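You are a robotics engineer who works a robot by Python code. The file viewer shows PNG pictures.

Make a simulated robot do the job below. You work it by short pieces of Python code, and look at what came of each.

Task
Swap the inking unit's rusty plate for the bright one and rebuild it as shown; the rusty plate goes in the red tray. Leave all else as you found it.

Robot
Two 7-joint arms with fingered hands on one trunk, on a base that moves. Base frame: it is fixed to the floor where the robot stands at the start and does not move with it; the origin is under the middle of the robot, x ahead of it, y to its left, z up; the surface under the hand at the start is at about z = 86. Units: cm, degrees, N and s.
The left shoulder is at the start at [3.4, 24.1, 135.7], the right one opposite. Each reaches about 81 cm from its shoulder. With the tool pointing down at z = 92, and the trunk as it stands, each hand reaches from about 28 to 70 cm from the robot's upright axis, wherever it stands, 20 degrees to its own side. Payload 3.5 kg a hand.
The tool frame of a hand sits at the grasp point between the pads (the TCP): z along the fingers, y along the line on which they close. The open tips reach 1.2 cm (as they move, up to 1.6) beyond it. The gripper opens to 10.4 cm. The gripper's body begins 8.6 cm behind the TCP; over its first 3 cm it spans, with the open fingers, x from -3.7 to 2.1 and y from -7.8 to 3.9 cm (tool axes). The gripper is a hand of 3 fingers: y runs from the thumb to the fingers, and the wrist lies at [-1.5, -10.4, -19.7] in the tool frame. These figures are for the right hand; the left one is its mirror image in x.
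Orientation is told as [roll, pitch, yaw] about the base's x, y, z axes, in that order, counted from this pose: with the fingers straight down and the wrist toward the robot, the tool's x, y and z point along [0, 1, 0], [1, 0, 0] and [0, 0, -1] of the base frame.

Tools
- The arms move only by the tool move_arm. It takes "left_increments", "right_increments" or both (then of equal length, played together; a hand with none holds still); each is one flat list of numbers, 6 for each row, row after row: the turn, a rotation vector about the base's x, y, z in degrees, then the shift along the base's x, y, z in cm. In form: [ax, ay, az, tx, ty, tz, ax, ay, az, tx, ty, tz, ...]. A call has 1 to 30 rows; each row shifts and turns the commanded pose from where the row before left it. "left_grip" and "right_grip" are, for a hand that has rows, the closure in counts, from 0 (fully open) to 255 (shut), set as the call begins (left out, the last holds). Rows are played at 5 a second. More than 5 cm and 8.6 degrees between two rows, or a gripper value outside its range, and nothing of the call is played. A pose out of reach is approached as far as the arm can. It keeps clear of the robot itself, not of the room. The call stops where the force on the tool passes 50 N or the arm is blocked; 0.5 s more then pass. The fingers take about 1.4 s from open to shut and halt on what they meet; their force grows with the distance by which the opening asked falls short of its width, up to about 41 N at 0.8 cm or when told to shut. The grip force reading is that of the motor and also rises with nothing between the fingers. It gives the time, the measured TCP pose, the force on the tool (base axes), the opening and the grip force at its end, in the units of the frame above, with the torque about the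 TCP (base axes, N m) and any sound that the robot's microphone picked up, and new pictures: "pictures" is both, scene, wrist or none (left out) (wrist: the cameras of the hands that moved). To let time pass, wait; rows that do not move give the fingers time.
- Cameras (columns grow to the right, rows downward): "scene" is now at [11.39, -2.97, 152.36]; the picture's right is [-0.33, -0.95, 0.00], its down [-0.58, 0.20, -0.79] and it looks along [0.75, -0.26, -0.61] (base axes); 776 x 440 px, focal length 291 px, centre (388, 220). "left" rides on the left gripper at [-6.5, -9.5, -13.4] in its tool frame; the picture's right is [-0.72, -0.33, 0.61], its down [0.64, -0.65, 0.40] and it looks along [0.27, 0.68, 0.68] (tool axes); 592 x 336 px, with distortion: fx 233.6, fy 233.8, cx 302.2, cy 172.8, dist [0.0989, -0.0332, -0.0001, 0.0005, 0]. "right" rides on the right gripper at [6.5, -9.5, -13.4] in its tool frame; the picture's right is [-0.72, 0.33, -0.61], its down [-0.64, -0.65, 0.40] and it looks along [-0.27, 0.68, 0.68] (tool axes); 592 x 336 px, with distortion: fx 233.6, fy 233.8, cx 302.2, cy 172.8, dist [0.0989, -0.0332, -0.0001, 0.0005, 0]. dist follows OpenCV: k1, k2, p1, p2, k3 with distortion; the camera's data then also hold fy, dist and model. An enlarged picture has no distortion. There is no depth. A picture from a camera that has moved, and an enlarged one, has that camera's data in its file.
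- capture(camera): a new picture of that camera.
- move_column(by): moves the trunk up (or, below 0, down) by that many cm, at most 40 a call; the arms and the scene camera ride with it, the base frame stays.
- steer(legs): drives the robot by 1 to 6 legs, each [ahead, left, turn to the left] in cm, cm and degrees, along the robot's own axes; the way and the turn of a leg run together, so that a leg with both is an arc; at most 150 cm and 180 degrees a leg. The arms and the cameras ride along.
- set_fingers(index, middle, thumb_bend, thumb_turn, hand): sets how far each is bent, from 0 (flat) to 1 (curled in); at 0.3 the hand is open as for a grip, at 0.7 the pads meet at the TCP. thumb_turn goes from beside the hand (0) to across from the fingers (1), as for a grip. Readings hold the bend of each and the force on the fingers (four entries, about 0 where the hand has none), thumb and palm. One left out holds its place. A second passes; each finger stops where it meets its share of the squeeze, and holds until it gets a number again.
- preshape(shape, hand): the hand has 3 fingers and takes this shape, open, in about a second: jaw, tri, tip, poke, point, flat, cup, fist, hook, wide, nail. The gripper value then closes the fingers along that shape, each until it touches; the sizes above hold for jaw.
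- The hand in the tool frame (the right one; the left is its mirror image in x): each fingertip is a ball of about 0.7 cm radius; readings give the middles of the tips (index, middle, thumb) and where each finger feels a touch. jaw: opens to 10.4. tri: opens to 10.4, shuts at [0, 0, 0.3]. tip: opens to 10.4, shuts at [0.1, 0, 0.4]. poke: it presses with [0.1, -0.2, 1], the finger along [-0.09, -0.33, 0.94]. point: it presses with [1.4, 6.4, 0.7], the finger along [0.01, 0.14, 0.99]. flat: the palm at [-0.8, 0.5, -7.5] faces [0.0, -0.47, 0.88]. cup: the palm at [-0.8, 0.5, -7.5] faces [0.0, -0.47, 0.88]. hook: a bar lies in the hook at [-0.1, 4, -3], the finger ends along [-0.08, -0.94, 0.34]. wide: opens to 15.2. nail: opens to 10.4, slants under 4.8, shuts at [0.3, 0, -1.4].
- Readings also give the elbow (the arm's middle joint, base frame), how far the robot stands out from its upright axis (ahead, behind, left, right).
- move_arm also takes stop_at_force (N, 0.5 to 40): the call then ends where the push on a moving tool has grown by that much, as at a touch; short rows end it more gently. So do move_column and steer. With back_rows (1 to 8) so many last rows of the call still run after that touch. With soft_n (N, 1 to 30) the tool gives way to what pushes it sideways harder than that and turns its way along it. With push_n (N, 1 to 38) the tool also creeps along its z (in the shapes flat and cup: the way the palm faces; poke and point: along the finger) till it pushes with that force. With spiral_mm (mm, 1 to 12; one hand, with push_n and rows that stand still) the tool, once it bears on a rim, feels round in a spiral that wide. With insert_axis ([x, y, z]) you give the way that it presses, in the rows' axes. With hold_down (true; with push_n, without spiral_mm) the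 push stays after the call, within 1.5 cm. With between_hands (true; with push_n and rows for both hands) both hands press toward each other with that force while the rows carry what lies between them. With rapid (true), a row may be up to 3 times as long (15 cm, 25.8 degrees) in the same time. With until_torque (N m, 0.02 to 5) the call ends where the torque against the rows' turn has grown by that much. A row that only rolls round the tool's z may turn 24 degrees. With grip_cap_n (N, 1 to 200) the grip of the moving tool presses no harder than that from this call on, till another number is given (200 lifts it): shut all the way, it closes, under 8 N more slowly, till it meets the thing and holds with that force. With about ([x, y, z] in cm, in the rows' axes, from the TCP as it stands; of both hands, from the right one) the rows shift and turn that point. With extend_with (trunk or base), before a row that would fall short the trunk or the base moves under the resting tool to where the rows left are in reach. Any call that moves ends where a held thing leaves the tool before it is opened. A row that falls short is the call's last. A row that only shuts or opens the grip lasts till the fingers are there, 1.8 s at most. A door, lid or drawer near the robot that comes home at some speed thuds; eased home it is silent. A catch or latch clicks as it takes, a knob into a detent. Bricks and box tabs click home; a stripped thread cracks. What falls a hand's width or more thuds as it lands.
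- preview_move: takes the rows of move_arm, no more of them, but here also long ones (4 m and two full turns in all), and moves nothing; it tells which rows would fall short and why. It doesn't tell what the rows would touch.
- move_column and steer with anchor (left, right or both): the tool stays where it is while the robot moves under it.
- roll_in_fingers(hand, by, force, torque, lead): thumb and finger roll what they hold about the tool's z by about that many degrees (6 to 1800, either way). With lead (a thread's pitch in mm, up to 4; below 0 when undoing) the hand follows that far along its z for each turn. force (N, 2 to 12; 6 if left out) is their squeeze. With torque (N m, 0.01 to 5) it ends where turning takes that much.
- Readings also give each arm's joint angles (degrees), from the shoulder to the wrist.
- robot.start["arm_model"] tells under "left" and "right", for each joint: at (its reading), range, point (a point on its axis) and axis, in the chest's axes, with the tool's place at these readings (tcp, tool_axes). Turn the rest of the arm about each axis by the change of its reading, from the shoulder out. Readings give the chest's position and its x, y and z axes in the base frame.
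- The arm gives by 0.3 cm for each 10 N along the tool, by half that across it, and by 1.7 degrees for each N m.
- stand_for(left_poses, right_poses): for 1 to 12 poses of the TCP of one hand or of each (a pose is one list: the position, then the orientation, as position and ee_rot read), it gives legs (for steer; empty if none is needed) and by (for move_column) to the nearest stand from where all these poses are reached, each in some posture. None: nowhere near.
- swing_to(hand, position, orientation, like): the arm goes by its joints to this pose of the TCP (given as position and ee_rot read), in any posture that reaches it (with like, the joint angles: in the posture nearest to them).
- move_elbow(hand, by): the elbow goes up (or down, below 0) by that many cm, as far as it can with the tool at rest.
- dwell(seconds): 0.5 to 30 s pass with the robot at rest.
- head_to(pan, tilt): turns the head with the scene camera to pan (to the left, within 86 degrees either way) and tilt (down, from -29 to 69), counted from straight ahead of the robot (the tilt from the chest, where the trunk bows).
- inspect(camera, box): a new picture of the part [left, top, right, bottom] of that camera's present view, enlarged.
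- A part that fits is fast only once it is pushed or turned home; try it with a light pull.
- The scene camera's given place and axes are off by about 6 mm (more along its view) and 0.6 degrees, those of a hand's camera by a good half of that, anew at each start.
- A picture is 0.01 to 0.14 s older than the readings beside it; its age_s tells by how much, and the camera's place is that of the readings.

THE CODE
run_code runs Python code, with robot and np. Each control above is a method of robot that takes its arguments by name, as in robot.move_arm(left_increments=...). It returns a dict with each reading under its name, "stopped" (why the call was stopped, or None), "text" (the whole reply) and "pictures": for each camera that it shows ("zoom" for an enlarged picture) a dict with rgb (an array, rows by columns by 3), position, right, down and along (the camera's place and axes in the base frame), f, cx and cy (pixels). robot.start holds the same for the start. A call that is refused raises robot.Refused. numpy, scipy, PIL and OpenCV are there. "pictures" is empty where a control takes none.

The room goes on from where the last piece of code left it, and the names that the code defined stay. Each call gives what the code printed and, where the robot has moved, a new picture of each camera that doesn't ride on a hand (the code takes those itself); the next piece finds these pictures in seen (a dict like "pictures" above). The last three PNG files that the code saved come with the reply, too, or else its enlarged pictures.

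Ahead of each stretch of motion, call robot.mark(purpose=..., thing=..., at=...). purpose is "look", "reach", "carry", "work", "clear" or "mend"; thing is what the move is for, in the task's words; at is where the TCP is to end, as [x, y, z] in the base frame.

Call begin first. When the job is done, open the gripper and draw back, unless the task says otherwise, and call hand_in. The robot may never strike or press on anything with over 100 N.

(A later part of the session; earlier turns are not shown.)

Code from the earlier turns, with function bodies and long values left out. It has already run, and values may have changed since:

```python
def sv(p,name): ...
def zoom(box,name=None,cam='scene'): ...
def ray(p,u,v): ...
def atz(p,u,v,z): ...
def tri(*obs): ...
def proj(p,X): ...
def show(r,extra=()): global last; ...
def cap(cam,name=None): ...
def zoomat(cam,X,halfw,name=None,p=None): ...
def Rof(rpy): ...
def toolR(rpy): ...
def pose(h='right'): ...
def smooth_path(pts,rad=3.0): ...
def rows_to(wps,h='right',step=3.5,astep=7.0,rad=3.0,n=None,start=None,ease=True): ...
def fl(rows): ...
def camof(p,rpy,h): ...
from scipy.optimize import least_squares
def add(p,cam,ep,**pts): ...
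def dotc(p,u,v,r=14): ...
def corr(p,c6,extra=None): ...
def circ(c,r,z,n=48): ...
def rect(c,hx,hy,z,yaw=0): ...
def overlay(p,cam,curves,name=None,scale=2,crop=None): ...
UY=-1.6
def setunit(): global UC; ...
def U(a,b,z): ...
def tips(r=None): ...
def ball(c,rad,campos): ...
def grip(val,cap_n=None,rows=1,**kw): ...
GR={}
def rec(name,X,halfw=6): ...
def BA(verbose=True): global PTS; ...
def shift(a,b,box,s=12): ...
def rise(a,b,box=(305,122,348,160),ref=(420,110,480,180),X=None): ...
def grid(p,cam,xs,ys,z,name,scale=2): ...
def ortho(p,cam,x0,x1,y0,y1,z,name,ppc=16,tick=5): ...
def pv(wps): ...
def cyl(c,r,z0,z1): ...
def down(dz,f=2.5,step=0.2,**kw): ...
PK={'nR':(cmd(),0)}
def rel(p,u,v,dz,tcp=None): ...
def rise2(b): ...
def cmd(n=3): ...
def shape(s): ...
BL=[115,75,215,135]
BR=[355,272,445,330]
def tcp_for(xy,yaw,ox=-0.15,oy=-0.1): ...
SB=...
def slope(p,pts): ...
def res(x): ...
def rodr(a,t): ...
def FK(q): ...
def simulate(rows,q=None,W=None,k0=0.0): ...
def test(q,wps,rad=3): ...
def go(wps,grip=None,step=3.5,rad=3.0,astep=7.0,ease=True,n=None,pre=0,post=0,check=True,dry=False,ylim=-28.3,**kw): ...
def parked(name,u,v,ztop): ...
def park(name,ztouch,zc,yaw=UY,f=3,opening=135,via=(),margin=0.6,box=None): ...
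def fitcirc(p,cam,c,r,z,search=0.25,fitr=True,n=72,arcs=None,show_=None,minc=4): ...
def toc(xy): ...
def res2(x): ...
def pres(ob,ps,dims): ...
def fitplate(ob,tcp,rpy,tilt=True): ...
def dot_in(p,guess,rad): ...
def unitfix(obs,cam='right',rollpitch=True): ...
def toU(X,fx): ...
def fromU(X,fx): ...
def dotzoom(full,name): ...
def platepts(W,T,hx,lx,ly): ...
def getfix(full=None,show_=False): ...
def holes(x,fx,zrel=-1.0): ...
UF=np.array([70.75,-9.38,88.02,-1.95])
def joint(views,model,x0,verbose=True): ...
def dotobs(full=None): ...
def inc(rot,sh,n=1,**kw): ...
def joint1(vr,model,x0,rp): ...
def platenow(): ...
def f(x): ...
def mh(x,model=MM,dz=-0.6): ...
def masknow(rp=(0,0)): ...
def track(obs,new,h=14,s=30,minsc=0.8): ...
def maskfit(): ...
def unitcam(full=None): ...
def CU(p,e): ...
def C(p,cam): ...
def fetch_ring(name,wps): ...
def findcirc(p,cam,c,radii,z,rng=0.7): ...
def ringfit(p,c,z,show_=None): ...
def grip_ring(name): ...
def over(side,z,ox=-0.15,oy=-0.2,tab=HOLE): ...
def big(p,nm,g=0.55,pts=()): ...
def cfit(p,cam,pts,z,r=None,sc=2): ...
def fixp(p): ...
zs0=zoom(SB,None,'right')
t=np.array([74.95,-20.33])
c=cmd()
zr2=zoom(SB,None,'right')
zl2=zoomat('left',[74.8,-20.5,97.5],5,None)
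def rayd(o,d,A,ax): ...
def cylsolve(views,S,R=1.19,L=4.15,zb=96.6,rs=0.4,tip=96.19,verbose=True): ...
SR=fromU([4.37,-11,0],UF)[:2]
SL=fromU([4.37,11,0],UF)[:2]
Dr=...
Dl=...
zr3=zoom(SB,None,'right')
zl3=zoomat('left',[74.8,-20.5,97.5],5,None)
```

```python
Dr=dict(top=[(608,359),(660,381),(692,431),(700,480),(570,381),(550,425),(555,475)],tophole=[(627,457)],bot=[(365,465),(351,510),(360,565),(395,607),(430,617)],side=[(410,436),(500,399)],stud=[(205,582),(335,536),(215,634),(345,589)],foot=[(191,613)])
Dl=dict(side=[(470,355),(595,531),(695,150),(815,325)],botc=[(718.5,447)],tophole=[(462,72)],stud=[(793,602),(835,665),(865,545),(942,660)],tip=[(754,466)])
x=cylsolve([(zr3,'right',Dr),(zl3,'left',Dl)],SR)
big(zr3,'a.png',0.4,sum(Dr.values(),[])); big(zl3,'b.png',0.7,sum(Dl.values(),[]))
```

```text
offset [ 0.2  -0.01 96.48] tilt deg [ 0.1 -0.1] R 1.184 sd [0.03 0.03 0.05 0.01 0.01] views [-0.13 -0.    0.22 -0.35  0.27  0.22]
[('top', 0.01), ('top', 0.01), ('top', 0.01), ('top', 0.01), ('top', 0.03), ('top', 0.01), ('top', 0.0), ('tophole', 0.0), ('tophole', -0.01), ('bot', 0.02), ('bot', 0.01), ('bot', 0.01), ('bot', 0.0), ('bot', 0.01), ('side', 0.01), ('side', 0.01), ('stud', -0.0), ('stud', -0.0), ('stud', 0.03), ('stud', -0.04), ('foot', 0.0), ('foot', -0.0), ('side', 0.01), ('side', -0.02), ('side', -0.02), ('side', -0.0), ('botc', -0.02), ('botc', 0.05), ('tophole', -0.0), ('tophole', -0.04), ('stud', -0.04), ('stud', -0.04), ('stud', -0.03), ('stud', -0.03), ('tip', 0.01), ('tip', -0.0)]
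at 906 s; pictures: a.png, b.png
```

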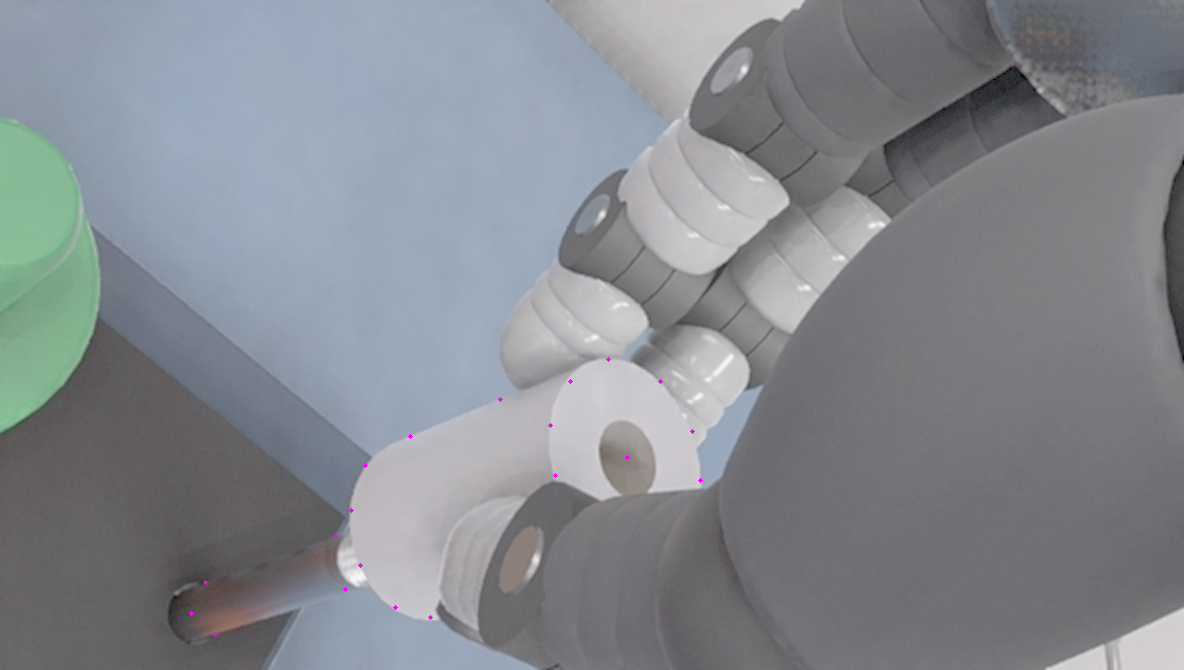

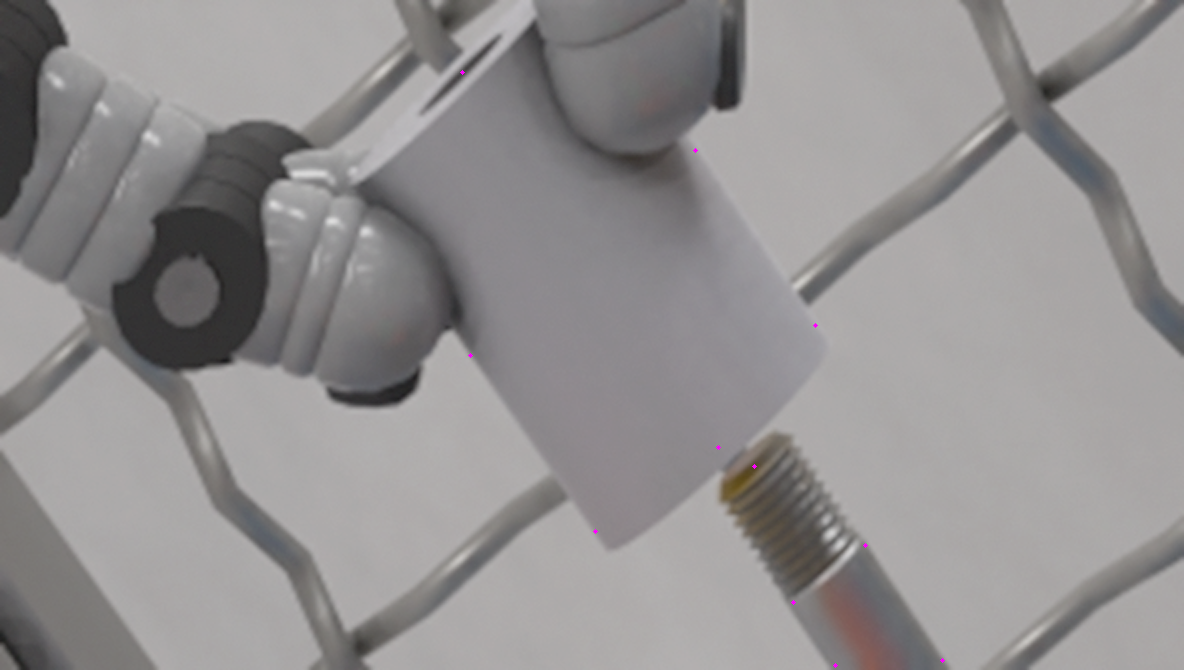

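```python
rows=[[0,0,0,-0.15,0.01,0]]+[[0,0,0,0,0,-0.1]]*2+[[0,0,0,0,0,-0.2]]*5
r=robot.move_arm(right_increments=fl(np.array(rows)),stop_at_force=2); show(r); print(cmd())
zr4=zoom(SB,None,'right'); zl4=zoomat('left',[74.8,-20.5,97.5],5,None)
sv(zr4,'a.png'); sv(zl4,'b.png')
```

```text
t: 907.8 | stopped: None | position: [74.95, -20.19, 98.63] | ee_rot: [-3.3, -0.5, -1.5] | contact_force: [-0.5, -0.2, -0.6] | moment: [0.01, -0.01, 0.01] | opening: 1.16 | grip_force: 10.1 | finger forces: [6.1, 6.4, 0.0, 0.0, 11.1, 0.0] | fingertips: [[0.56, 1.12, 0.44], [-1.13, 1.16, 0.5], [0.17, -1.69, 0.28]] | joint angles: [51.1, 26.0, -19.6, 70.4, 25.3, -73.6, 8.4] | elbow: [37.64, -22.59, 110.95] | stands out: [69.2, 24.0, 56.6, 43.3]
   >> right joints allow a turn about the tool's z of: [80.0, -50.0]
[ 75.04 -20.06  98.57]
at 908 s; pictures: scene, a.png, b.png
```

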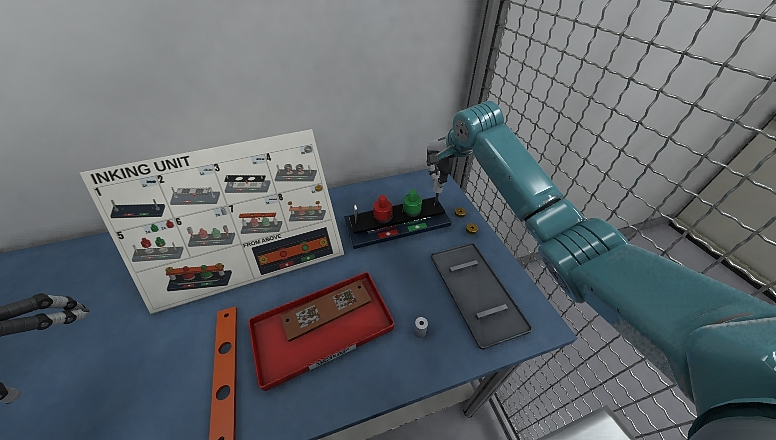

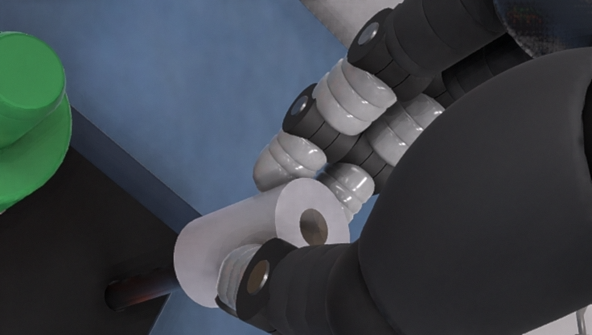

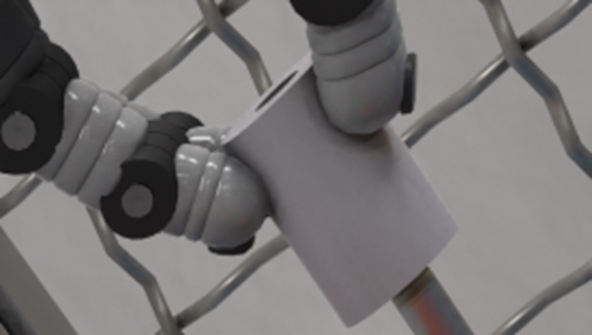

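```python
rows=[[0,0,0,0,0,-0.5]]*10+[[0,0,0,0,0,-0.15]]*4
r=robot.move_arm(right_increments=fl(np.array(rows)),stop_at_force=3); show(r); print(cmd())
zr4=zoom(SB,None,'right'); sv(zr4,'a.png'); zoomat('left',[74.8,-20.5,92.5],6,'b.png')
```

```text
t: 911.2 | stopped: stopped in row 14 (right hand): the force on the tool changed by as much as was asked; the commanded pose now lies on the row's line, as far along as the tool got | position: [75.08, -19.92, 93.29] | ee_rot: [-3.3, -0.5, -1.4] | contact_force: [0.0, -0.7, 0.6] | moment: [0.01, -0.01, -0.03] | opening: 1.08 | grip_force: 9.7 | finger forces: [4.4, 6.6, 0.0, 0.1, 10.9, 0.1] | fingertips: [[0.62, 1.0, 0.41], [-1.18, 1.17, 0.47], [0.01, -1.83, 0.33]] | joint angles: [47.7, 24.4, -20.2, 65.4, 23.9, -65.7, 7.8] | elbow: [36.82, -22.05, 109.5] | stands out: [69.2, 24.0, 56.6, 42.5]
   >> right joints allow a turn about the tool's z of: [70.0, -50.0]
   >> stopped in row 14 (right hand): the force on the tool changed by as much as was asked; the commanded pose now lies on the row's line, as far along as the tool got
[ 75.05 -20.05  93.3 ]
at 911 s; pictures: scene, a.png, b.png
```

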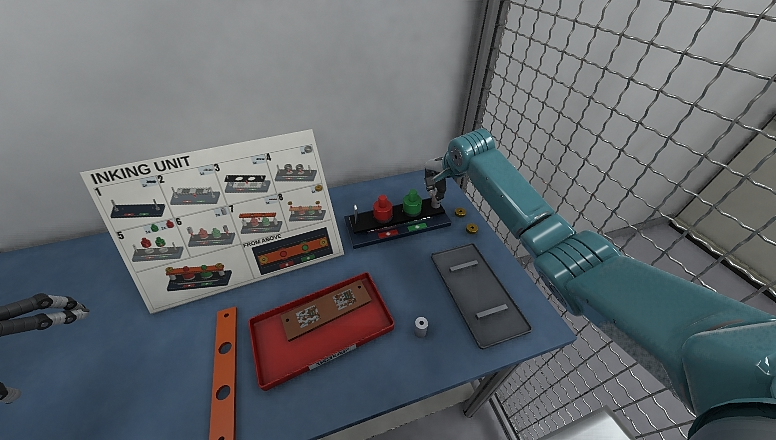

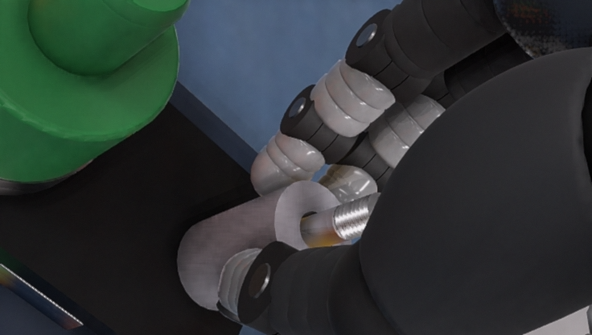

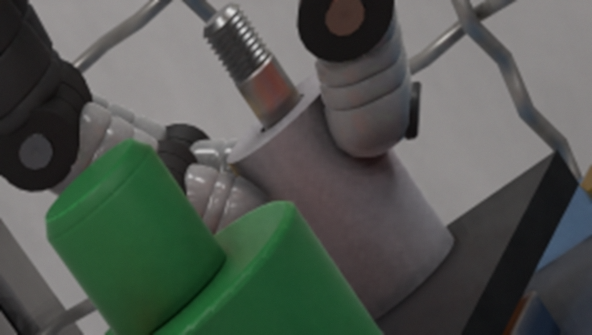

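```python
q=dict(zs0); q['position']=np.array([45.52,-9.08,89.54])+toolR([0,0,-1.4])@[6.5,-9.5,-13.4]
cc=cfit(q,'right',[(140,2),(220,30),(265,85),(279,130),(255,190),(190,212),(110,185),(62,120),(60,50)],90.35); print(cc)
robot.mark(purpose='clear',thing='right spacer',at=[75.05,-20.05,100])
grip(135,rows=3)
t=tcp_for(cc[0][:2],UY,ox=-0.15,oy=-0.3); assert np.linalg.norm(cc[0][:2]-PK['sL'][:2])<0.6
robot.mark(purpose='reach',thing='left spacer',at=[t[0],t[1],89.5])
c=cmd()
go([([c[0],c[1],100.2],[-2,0,UY]),([c[0]-9,c[1]+3.5,100.2],UY),([t[0],t[1],95.5],UY),([t[0],t[1],92.2],UY)],rad=2.0,post=1)
zp=fixp(zoomat('right',PK['sL']-[0,0,1.0],5,None)); big(zp,'b.png',0.8); print(cmd())
a=fitcirc(zp,'right',findcirc(zp,'right',cc[0][:2],(1.19,0.45),90.35),1.19,90.35,0.12); print(a)
```

```text
(array([45.05, -2.95,  1.17]), array([ 0.01, -0.02, -0.03,  0.02,  0.02, -0.01, -0.01, -0.02,  0.02]))
t: 913.2 | stopped: None | position: [75.08, -19.93, 93.26] | ee_rot: [-3.3, -0.5, -1.5] | contact_force: [-0.6, -0.4, 0.9] | moment: [0.01, 0.02, -0.03] | opening: 4.78 | grip_force: 0.1 | finger forces: [0.1, 0.0, 0.0, 0.1, 0.1, 0.0] | fingertips: [[0.63, 3.13, 0.4], [-1.08, 3.06, 0.45], [-0.12, -3.29, 0.23]] | joint angles: [47.7, 24.4, -20.2, 65.3, 23.9, -65.7, 7.8] | elbow: [36.82, -22.05, 109.5] | stands out: [70.7, 24.0, 56.6, 42.5]
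   >> right joints allow a turn about the tool's z of: [70.0, -50.0]
elbow ymin -25.0 zmin 100.3 wrist ymin -20.3 q end [  4.  27. -33. 139.  -2. -94.  43.]
t: 917.1 | stopped: None | position: [45.33, -2.82, 92.15] | ee_rot: [-0.4, 0.4, -1.8] | contact_force: [0.3, 0.9, -0.5] | moment: [-0.01, 0.02, -0.03] | opening: 4.78 | grip_force: 0.1 | finger forces: [0.1, 0.1, 0.0, 0.1, 0.0, 0.0] | fingertips: [[0.63, 3.13, 0.4], [-1.1, 3.17, 0.4], [-0.12, -3.29, 0.23]] | joint angles: [3.4, 26.9, -32.8, 139.0, -2.6, -95.0, 42.4] | elbow: [17.49, -22.51, 100.0] | stands out: [49.0, 24.0, 56.6, 43.5]
   >> right joints allow a turn about the tool's z of: [50.0, -270.0]
[45.36 -2.8  92.19]
(array([45.1 , -2.82]), np.float64(1.1809370474319536), 71)
at 917 s; pictures: scene, b.png
```

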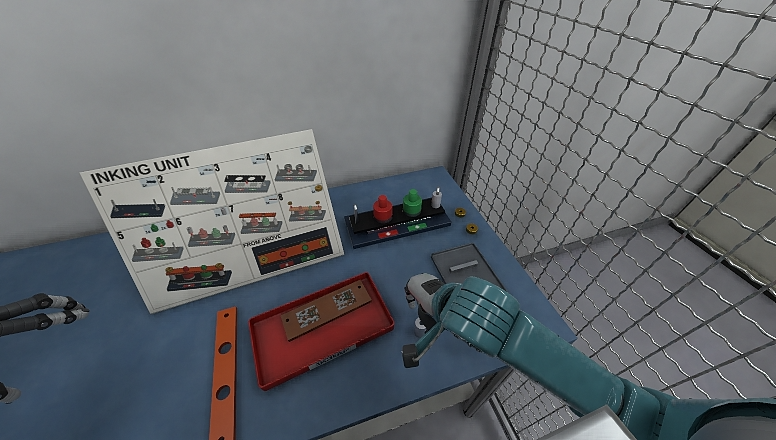

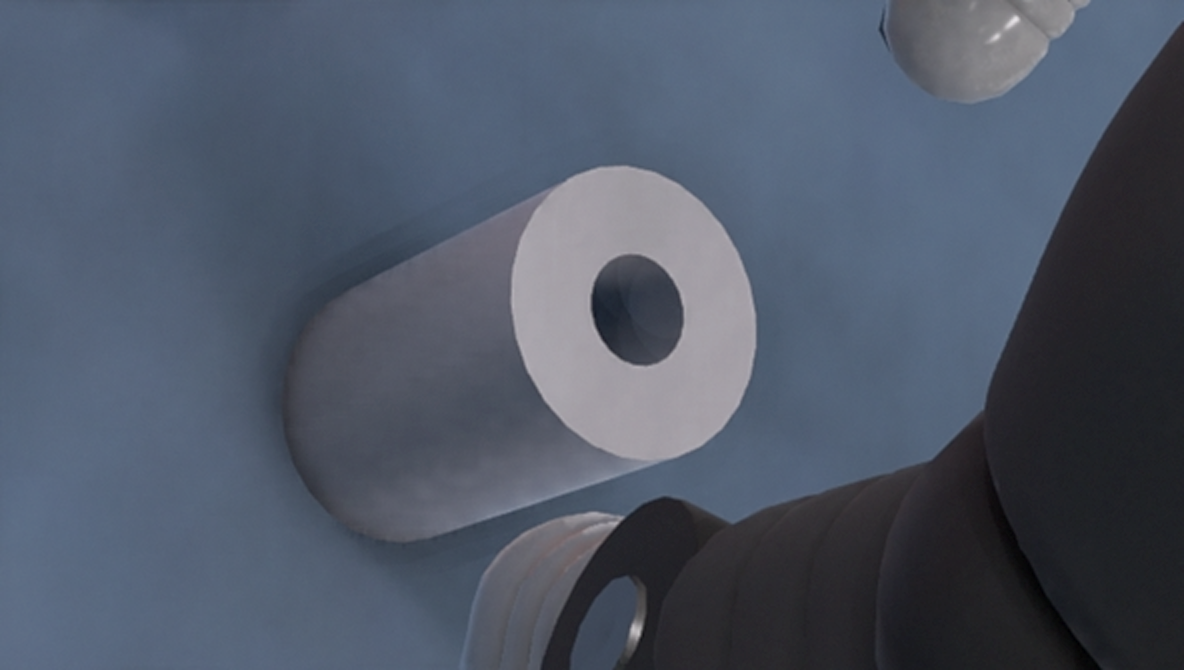

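```python
t=tcp_for(a[0],UY,ox=-0.25,oy=-0.3)
r=go([([t[0],t[1],89.5],UY)],step=1.0,stop_at_force=4); assert not r['stopped']
zo=zoom(SB,None,'right'); big(zo,'b.png',0.8)
r=grip(255,10,rows=8); print(r['right_touch'],cmd())
zs0=zoom(SB,None,'right'); big(zs0,'a.png',0.8)
```

```text
t: 918.7 | stopped: None | position: [45.29, -2.64, 89.47] | ee_rot: [0.2, 0.3, -1.3] | contact_force: [-0.1, 0.9, 0.3] | moment: [0.01, 0.0, 0.03] | opening: 4.78 | grip_force: 0.1 | finger forces: [0.1, 0.0, 0.0, 0.0, 0.0, 0.0] | fingertips: [[0.63, 3.13, 0.4], [-1.1, 3.17, 0.4], [-0.12, -3.29, 0.23]] | joint angles: [1.1, 28.0, -34.0, 135.1, -4.0, -88.2, 44.1] | elbow: [16.55, -23.08, 100.45] | stands out: [49.0, 24.0, 56.6, 44.0]
   >> right joints allow a turn about the tool's z of: [60.0, -270.0]
t: 921.4 | stopped: None | position: [45.31, -2.64, 89.51] | ee_rot: [0.2, 0.2, -1.3] | contact_force: [-0.1, 0.2, -0.2] | moment: [-0.01, -0.01, -0.01] | opening: 1.31 | grip_force: 7.1 | finger forces: [3.8, 3.7, 0.0, 0.0, 7.3, 0.0] | fingertips: [[0.59, 1.13, 0.39], [-1.09, 1.35, 0.36], [0.05, -1.71, 0.3]] | joint angles: [1.1, 28.0, -34.0, 135.2, -4.0, -88.2, 44.1] | elbow: [16.55, -23.08, 100.45] | stands out: [49.0, 24.0, 56.6, 44.0]
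   >> right joints allow a turn about the tool's z of: [60.0, -270.0]
[[0.45, 0.74, 0.44], [-0.99, 0.88, 0.39], [-0.01, -1.08, 0.31]] [45.4  -2.58 89.52]
at 921 s; pictures: scene, b.png, a.png
```

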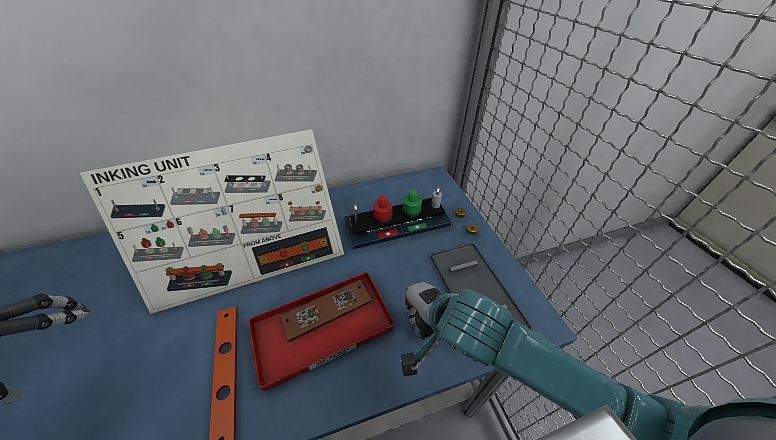

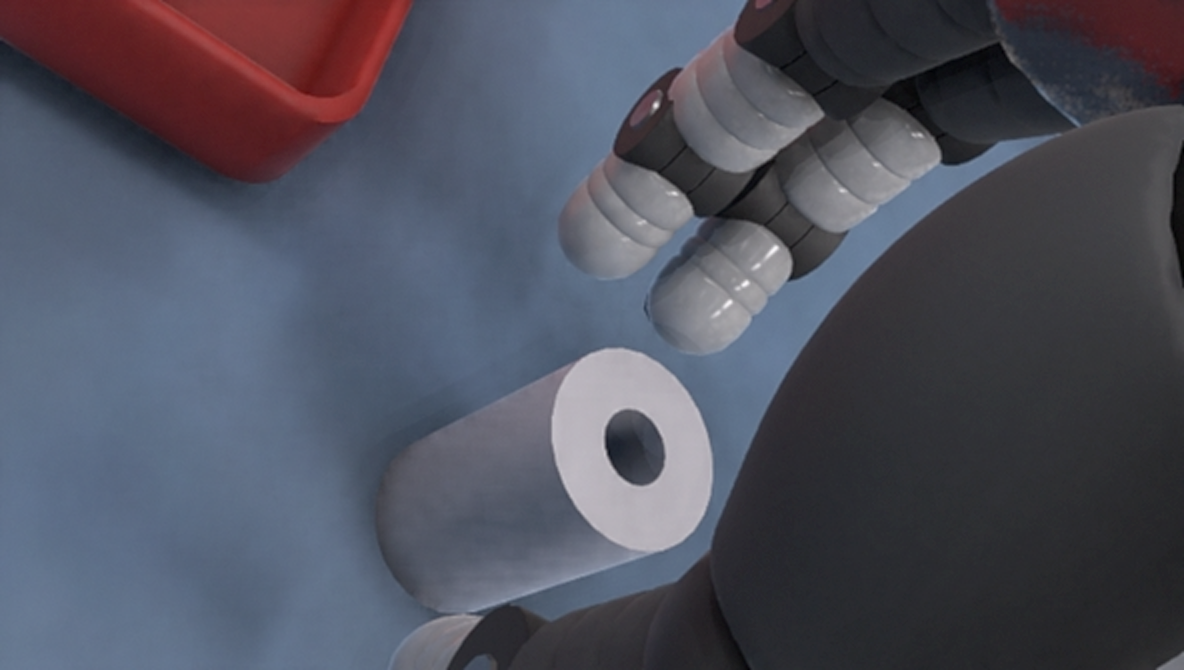

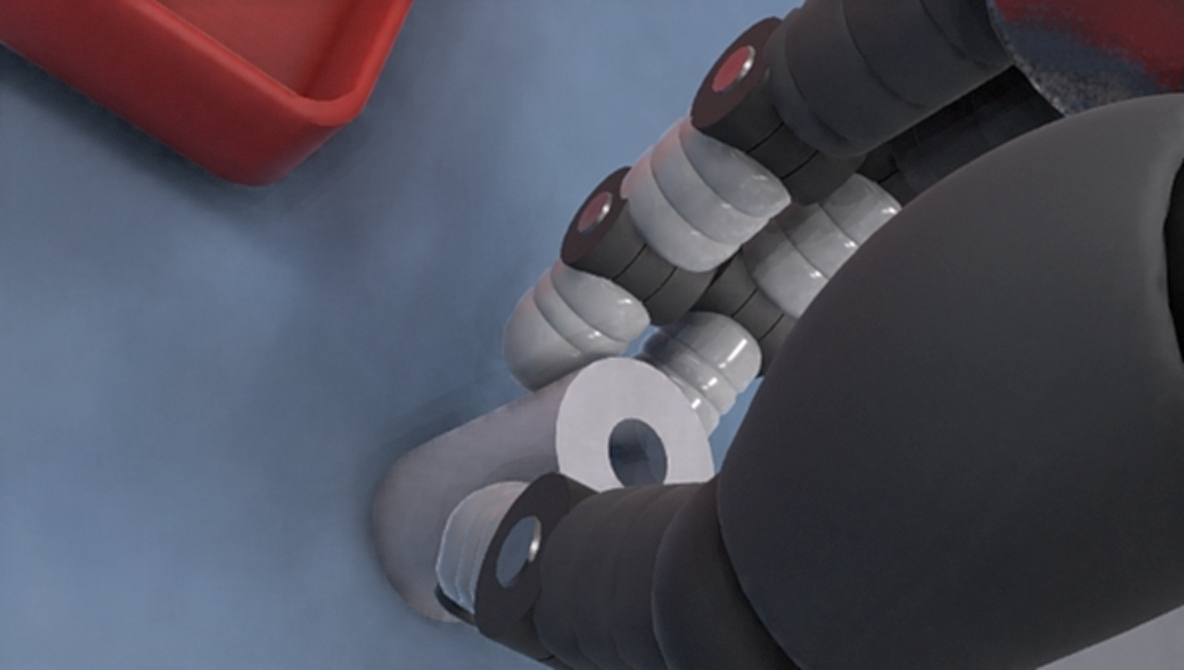

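```python
t=np.array([75.62,1.85])
robot.mark(purpose='carry',thing='left spacer',at=[t[0],t[1],93.25])
c=cmd()
go([([c[0],c[1],95.0],UY),([t[0]-7,t[1]-0.6,101.6],UY),([t[0],t[1],101.6],UY),([t[0],t[1],99.9],UY)],rad=2.0,step=3.0,post=1)
print(cmd())
zr2=zoom(SB,None,'right'); zl2=zoomat('left',[75.5,1.5,97.5],5.5,None)
big(zr2,'a.png',0.5); big(zl2,'b.png',0.7)
```

```text
elbow ymin -22.7 zmin 100.2 wrist ymin -3.8 q end [ 56.   4. -30.  68.  10. -80.  27.]
t: 925.2 | stopped: None | position: [75.51, 1.89, 99.8] | ee_rot: [0.0, -0.3, -1.7] | contact_force: [-0.1, -0.9, -0.9] | moment: [-0.02, 0.02, -0.01] | opening: 1.34 | grip_force: 7.2 | finger forces: [3.6, 4.7, 0.0, 0.0, 7.8, 0.0] | fingertips: [[0.59, 1.13, 0.39], [-1.09, 1.35, 0.36], [0.0, -1.54, 0.21]] | joint angles: [59.2, 8.3, -38.6, 68.4, 16.8, -78.7, 33.7] | elbow: [41.59, -13.02, 112.86] | stands out: [70.0, 24.0, 56.6, 34.0]
   >> right joints allow a turn about the tool's z of: [60.0, -70.0]
[75.61  1.86 99.85]
at 925 s; pictures: scene, a.png, b.png
```

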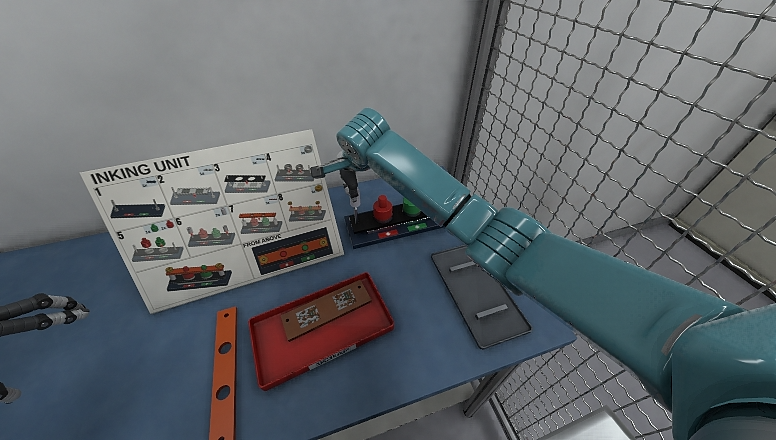

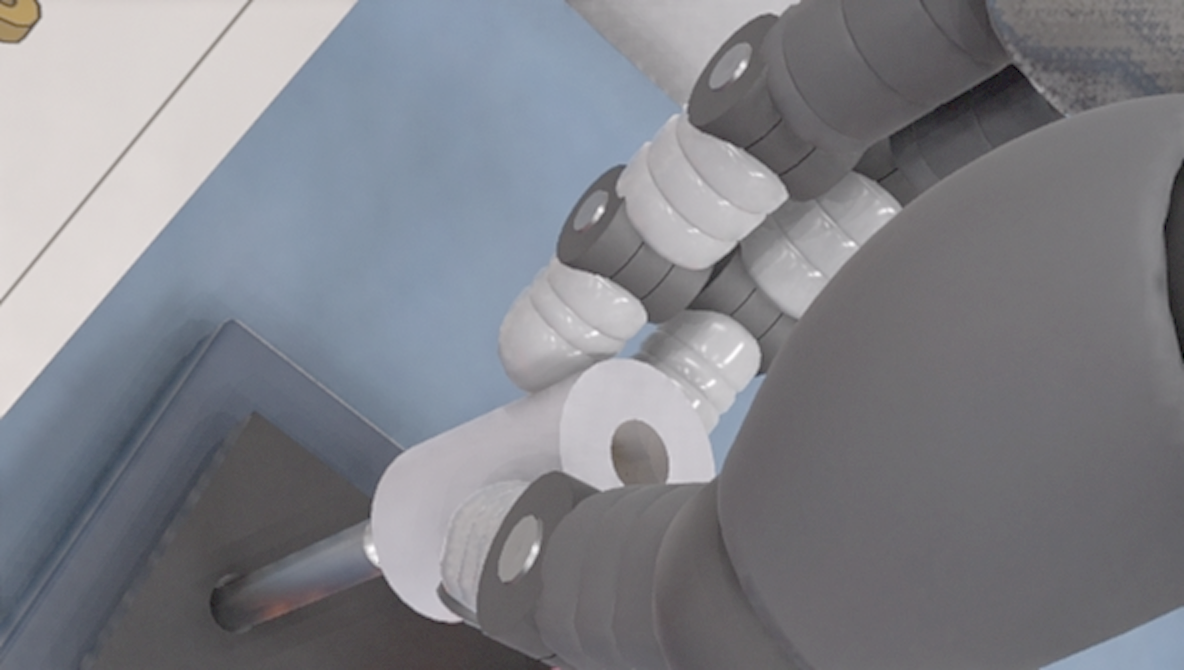

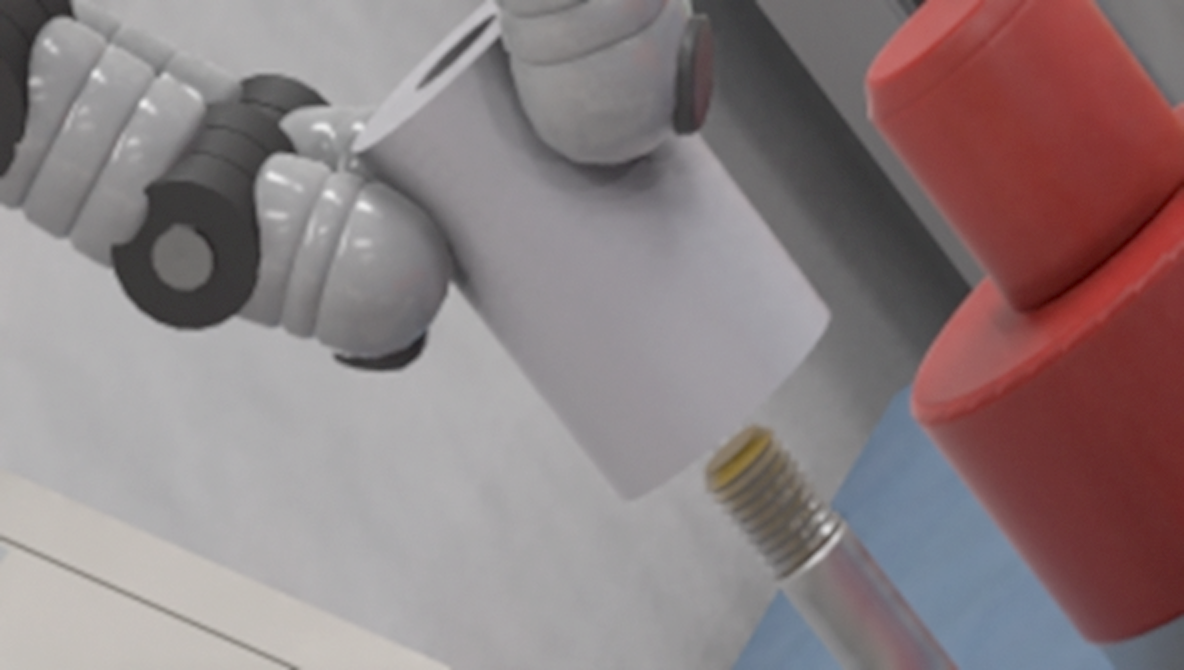

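```python
Dr=dict(top=[(625,358),(675,385),(705,430),(714,475),(583,376),(561,420),(563,465)],tophole=[(640,454)],bot=[(385,472),(371,515),(380,568),(415,610),(450,622)],side=[(420,443),(500,408)],stud=[(245,576),(360,522),(255,626),(372,577)],foot=[(233,605)])
Dl=dict(side=[(470,305),(612,482),(712,150),(820,298)],botc=[(729,406.5)],tophole=[(458,53)],stud=[(783,588),(836,665),(850,528),(952,660)],tip=[(738,455)])
x=cylsolve([(zr2,'right',Dr),(zl2,'left',Dl)],SL)
big(zr2,'a.png',0.5,sum(Dr.values(),[])); big(zl2,'b.png',0.9,sum(Dl.values(),[]))
```

```text
offset [-0.16 -0.11 96.54] tilt deg [ 0.2 -1.1] R 1.187 sd [0.03 0.03 0.06 0.01 0.01] views [-0.15  0.01  0.14 -0.35  0.19  0.17]
[('top', 0.0), ('top', 0.02), ('top', 0.0), ('top', 0.01), ('top', 0.02), ('top', 0.0), ('top', 0.0), ('tophole', 0.02), ('tophole', 0.01), ('bot', 0.01), ('bot', 0.01), ('bot', 0.01), ('bot', 0.01), ('bot', 0.01), ('side', 0.04), ('side', 0.01), ('stud', -0.02), ('stud', 0.0), ('stud', 0.04), ('stud', -0.0), ('foot', 0.02), ('foot', -0.0), ('side', 0.01), ('side', -0.02), ('side', 0.01), ('side', -0.01), ('botc', -0.01), ('botc', 0.04), ('tophole', -0.01), ('tophole', -0.05), ('stud', -0.02), ('stud', 0.03), ('stud', -0.01), ('stud', -0.02), ('tip', -0.02), ('tip', 0.0)]
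at 925 s; pictures: a.png, b.png
```

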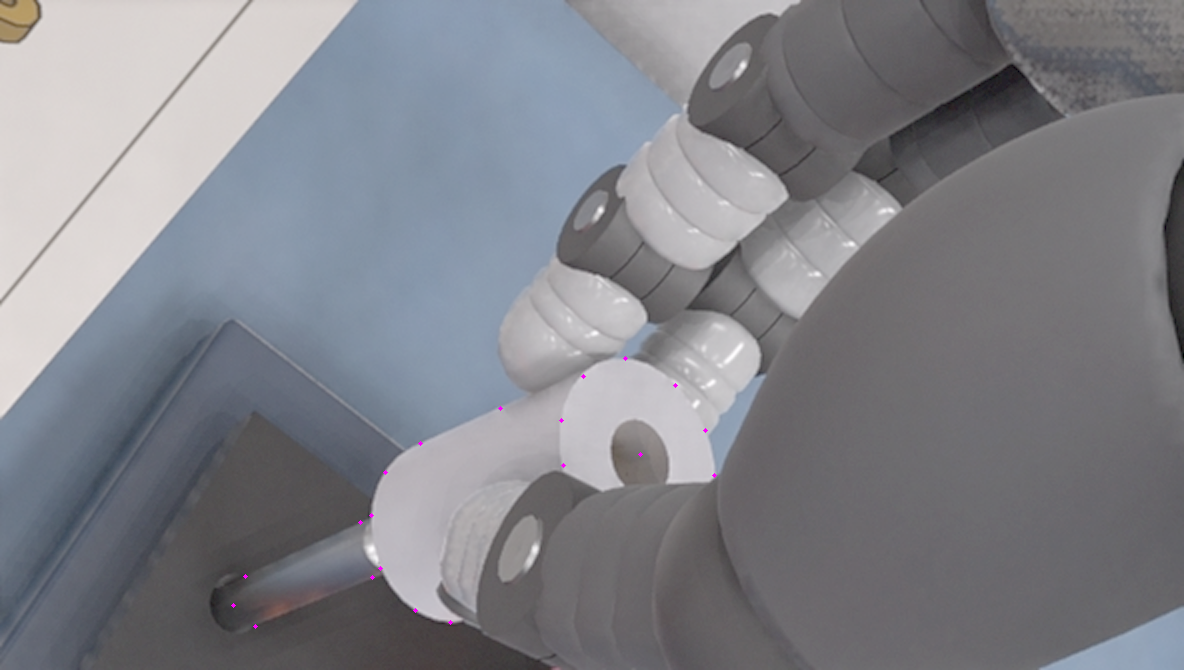

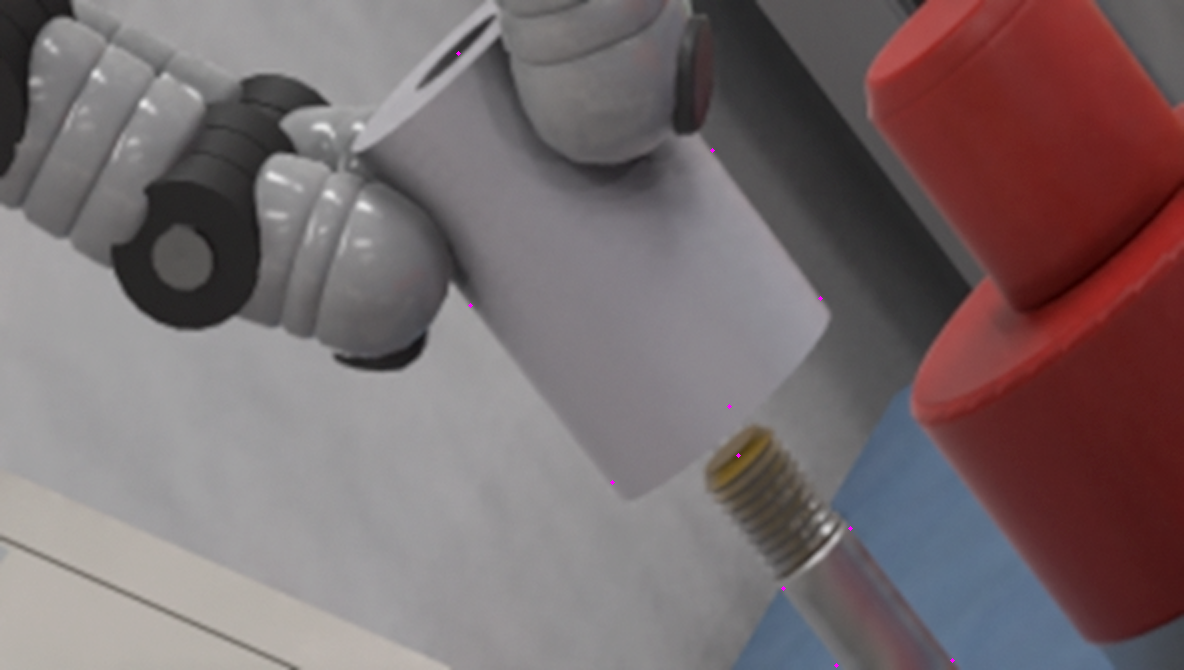

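```python
inc([0,0,0],[0.14,0.11,-0.15],n=1); print(cmd())
zr3=zoom(SB,None,'right'); zl3=zoomat('left',[75.5,1.5,97.5],5.5,None)
big(zr3,'a.png',0.5); big(zl3,'b.png',0.9)
```

```text
t: 925.8 | stopped: None | position: [75.86, 1.94, 99.73] | ee_rot: [-0.1, -0.2, -1.7] | contact_force: [0.0, -0.2, -0.7] | moment: [-0.03, -0.01, -0.03] | opening: 1.29 | grip_force: 7.0 | finger forces: [3.4, 4.3, 0.0, 0.0, 7.1, 0.0] | fingertips: [[0.59, 1.13, 0.39], [-1.18, 1.38, 0.41], [0.1, -1.6, 0.25]] | joint angles: [59.5, 8.0, -38.7, 67.5, 16.6, -78.1, 33.7] | elbow: [41.72, -12.76, 112.77] | stands out: [70.2, 24.0, 56.6, 33.8]
   >> right joints allow a turn about the tool's z of: [60.0, -70.0]
[75.77  1.97 99.74]
at 926 s; pictures: scene, a.png, b.png
```

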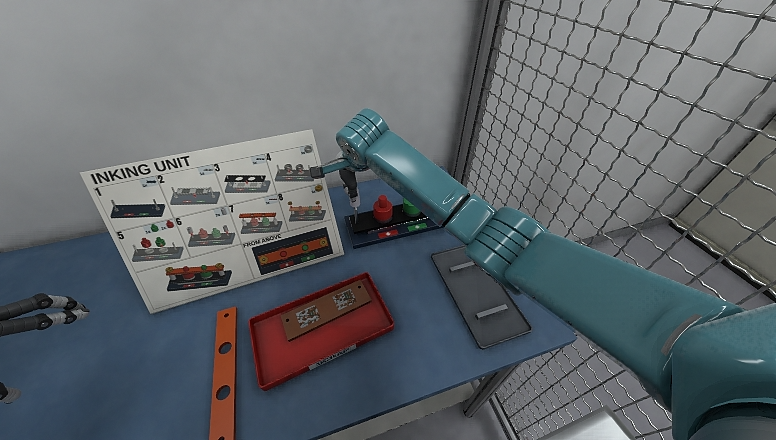

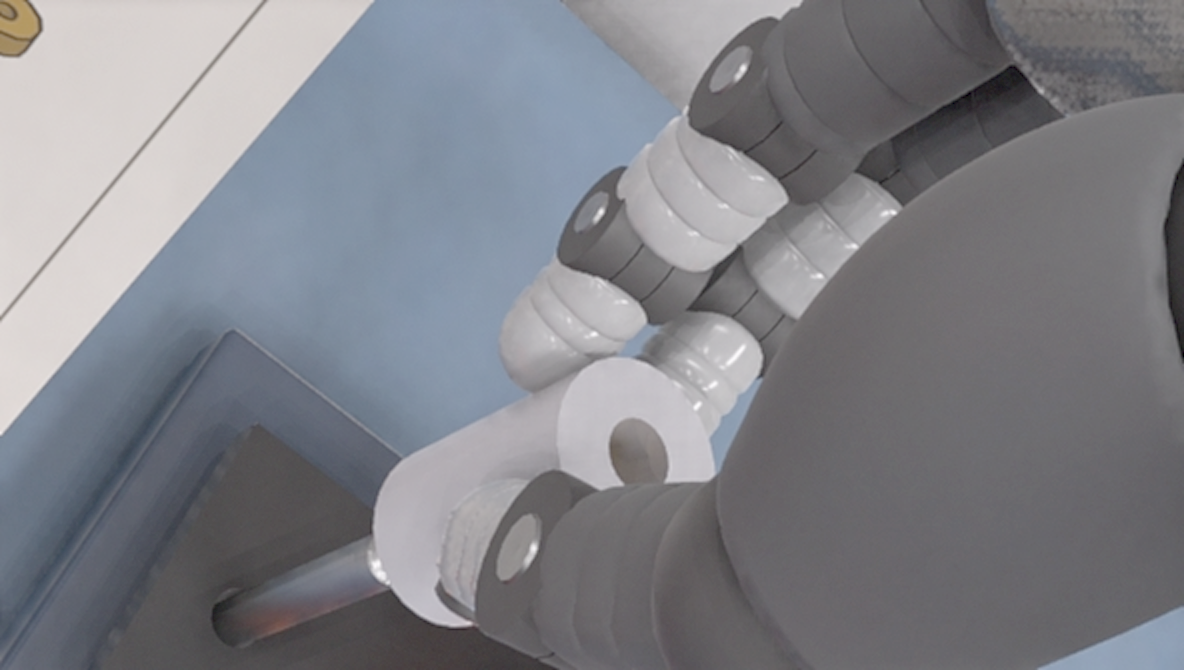

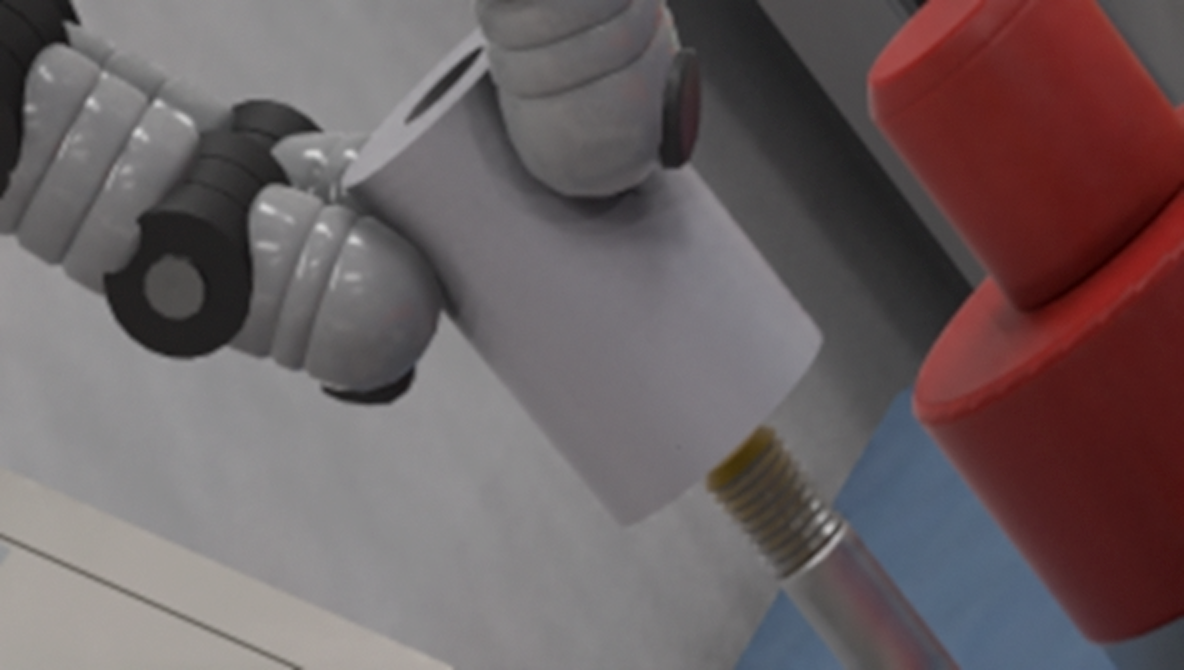

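```python
rows=[[0,0,0,0,0,-0.1]]*2+[[0,0,0,0,0,-0.2]]*5
r=robot.move_arm(right_increments=fl(np.array(rows)),stop_at_force=2); show(r); print(cmd())
zr4=zoom(SB,None,'right'); zl4=zoomat('left',[75.5,1.5,97.5],5.5,None)
sv(zr4,'a.png'); sv(zl4,'b.png')
d=shift(zr3,zr4,(285,185,345,240)); print(d)
if not r['stopped'] and np.abs(d[0]).max()<5:
    rows=[[0,0,0,0,0,-0.5]]*10+[[0,0,0,0,0,-0.15]]*4
    r=robot.move_arm(right_increments=fl(np.array(rows)),stop_at_force=3); show(r); print(cmd())
    zoomat('left',[75.5,1.5,92.5],7,'c.png')
```

```text
t: 927.7 | stopped: None | position: [75.79, 2.0, 98.6] | ee_rot: [-0.1, -0.2, -1.7] | contact_force: [-1.2, 0.2, 0.7] | moment: [-0.01, 0.06, -0.01] | opening: 1.29 | grip_force: 6.9 | finger forces: [3.4, 4.2, 0.0, 0.0, 7.1, 0.0] | fingertips: [[0.59, 1.13, 0.39], [-1.18, 1.38, 0.41], [0.1, -1.6, 0.25]] | joint angles: [58.5, 7.8, -38.9, 66.6, 16.1, -76.5, 33.8] | elbow: [41.41, -12.42, 111.82] | stands out: [70.2, 24.0, 56.6, 33.8]
   >> right joints allow a turn about the tool's z of: [50.0, -60.0]
[75.77  1.97 98.54]
(array([0.08, 0.14]), np.float32(0.9950717))
t: 931.1 | stopped: stopped in row 14 (right hand): the force on the tool changed by as much as was asked; the commanded pose now lies on the row's line, as far along as the tool got | position: [75.73, 2.0, 93.32] | ee_rot: [-0.1, -0.2, -1.7] | contact_force: [-0.3, 0.9, 1.6] | moment: [-0.02, 0.01, 0.01] | opening: 1.16 | grip_force: 9.0 | finger forces: [5.0, 4.9, 0.1, 0.1, 9.0, 0.1] | fingertips: [[0.6, 0.99, 0.44], [-1.08, 1.4, 0.42], [0.04, -1.67, 0.28]] | joint angles: [55.1, 6.7, -39.8, 61.1, 13.8, -68.7, 34.4] | elbow: [40.29, -11.86, 110.48] | stands out: [70.2, 24.0, 56.6, 33.2]
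   >> right joints allow a turn about the tool's z of: [50.0, -60.0]
   >> stopped in row 14 (right hand): the force on the tool changed by as much as was asked; the commanded pose now lies on the row's line, as far along as the tool got
[75.76  1.95 93.28]
at 931 s; pictures: scene, a.png, b.png, c.png
```

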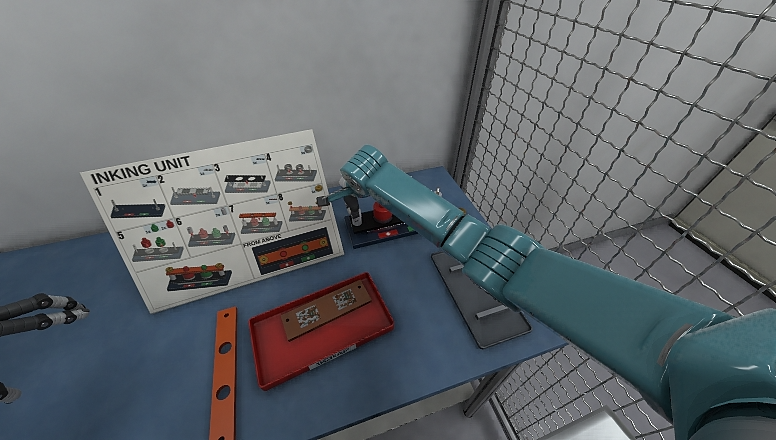

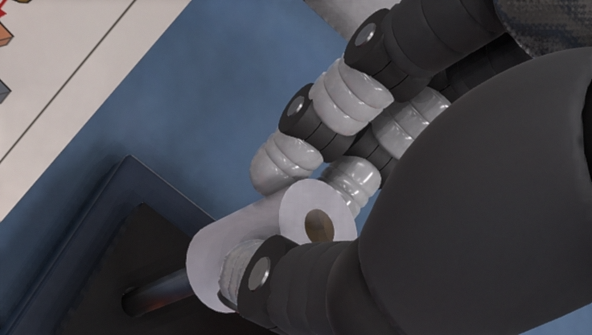

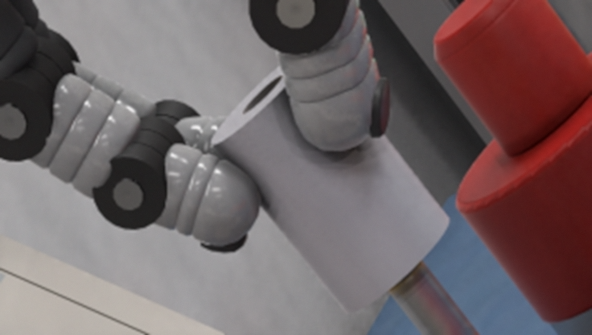

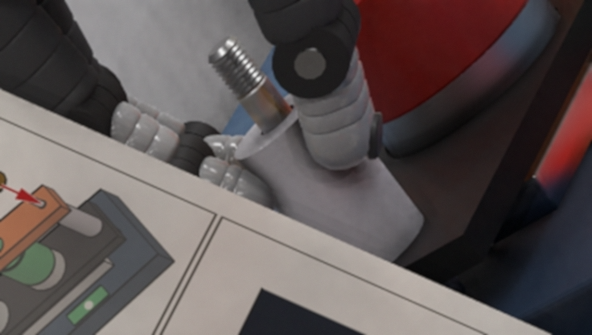

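```python
print({k:v for k,v in GR['bar_park'].items() if not isinstance(v,dict)}, GR['bar_park'].keys(), {k:v for k,v in GR['bar'].items() if not isinstance(v,dict)}, GR['bar'].keys(), BL, BR)
zb=zoom([140,290,330,440],'a.png','scene')
for k,nm in (('zl','b.png'),('zr','c.png')):
    if k in GR['bar']: sv(GR['bar'][k],nm)
```

```text
{'cmd': array([50.52, 33.58, 87.27]), 'pose': (array([50.64, 33.67, 87.2 ]), array([ 0.1, -0.2, 90.1]))} dict_keys(['cmd', 'pose', 'full', 'zl', 'zr']) {'cmd': array([75.21, -9.43, 95.05]), 'pose': (array([75.33, -9.45, 95.  ]), array([-0.1,  0. , -1.7]))} dict_keys(['cmd', 'pose', 'full', 'z', 'zl', 'zr']) [115, 75, 215, 135] [355, 272, 445, 330]
at 931 s; pictures: a.png, b.png, c.png
```

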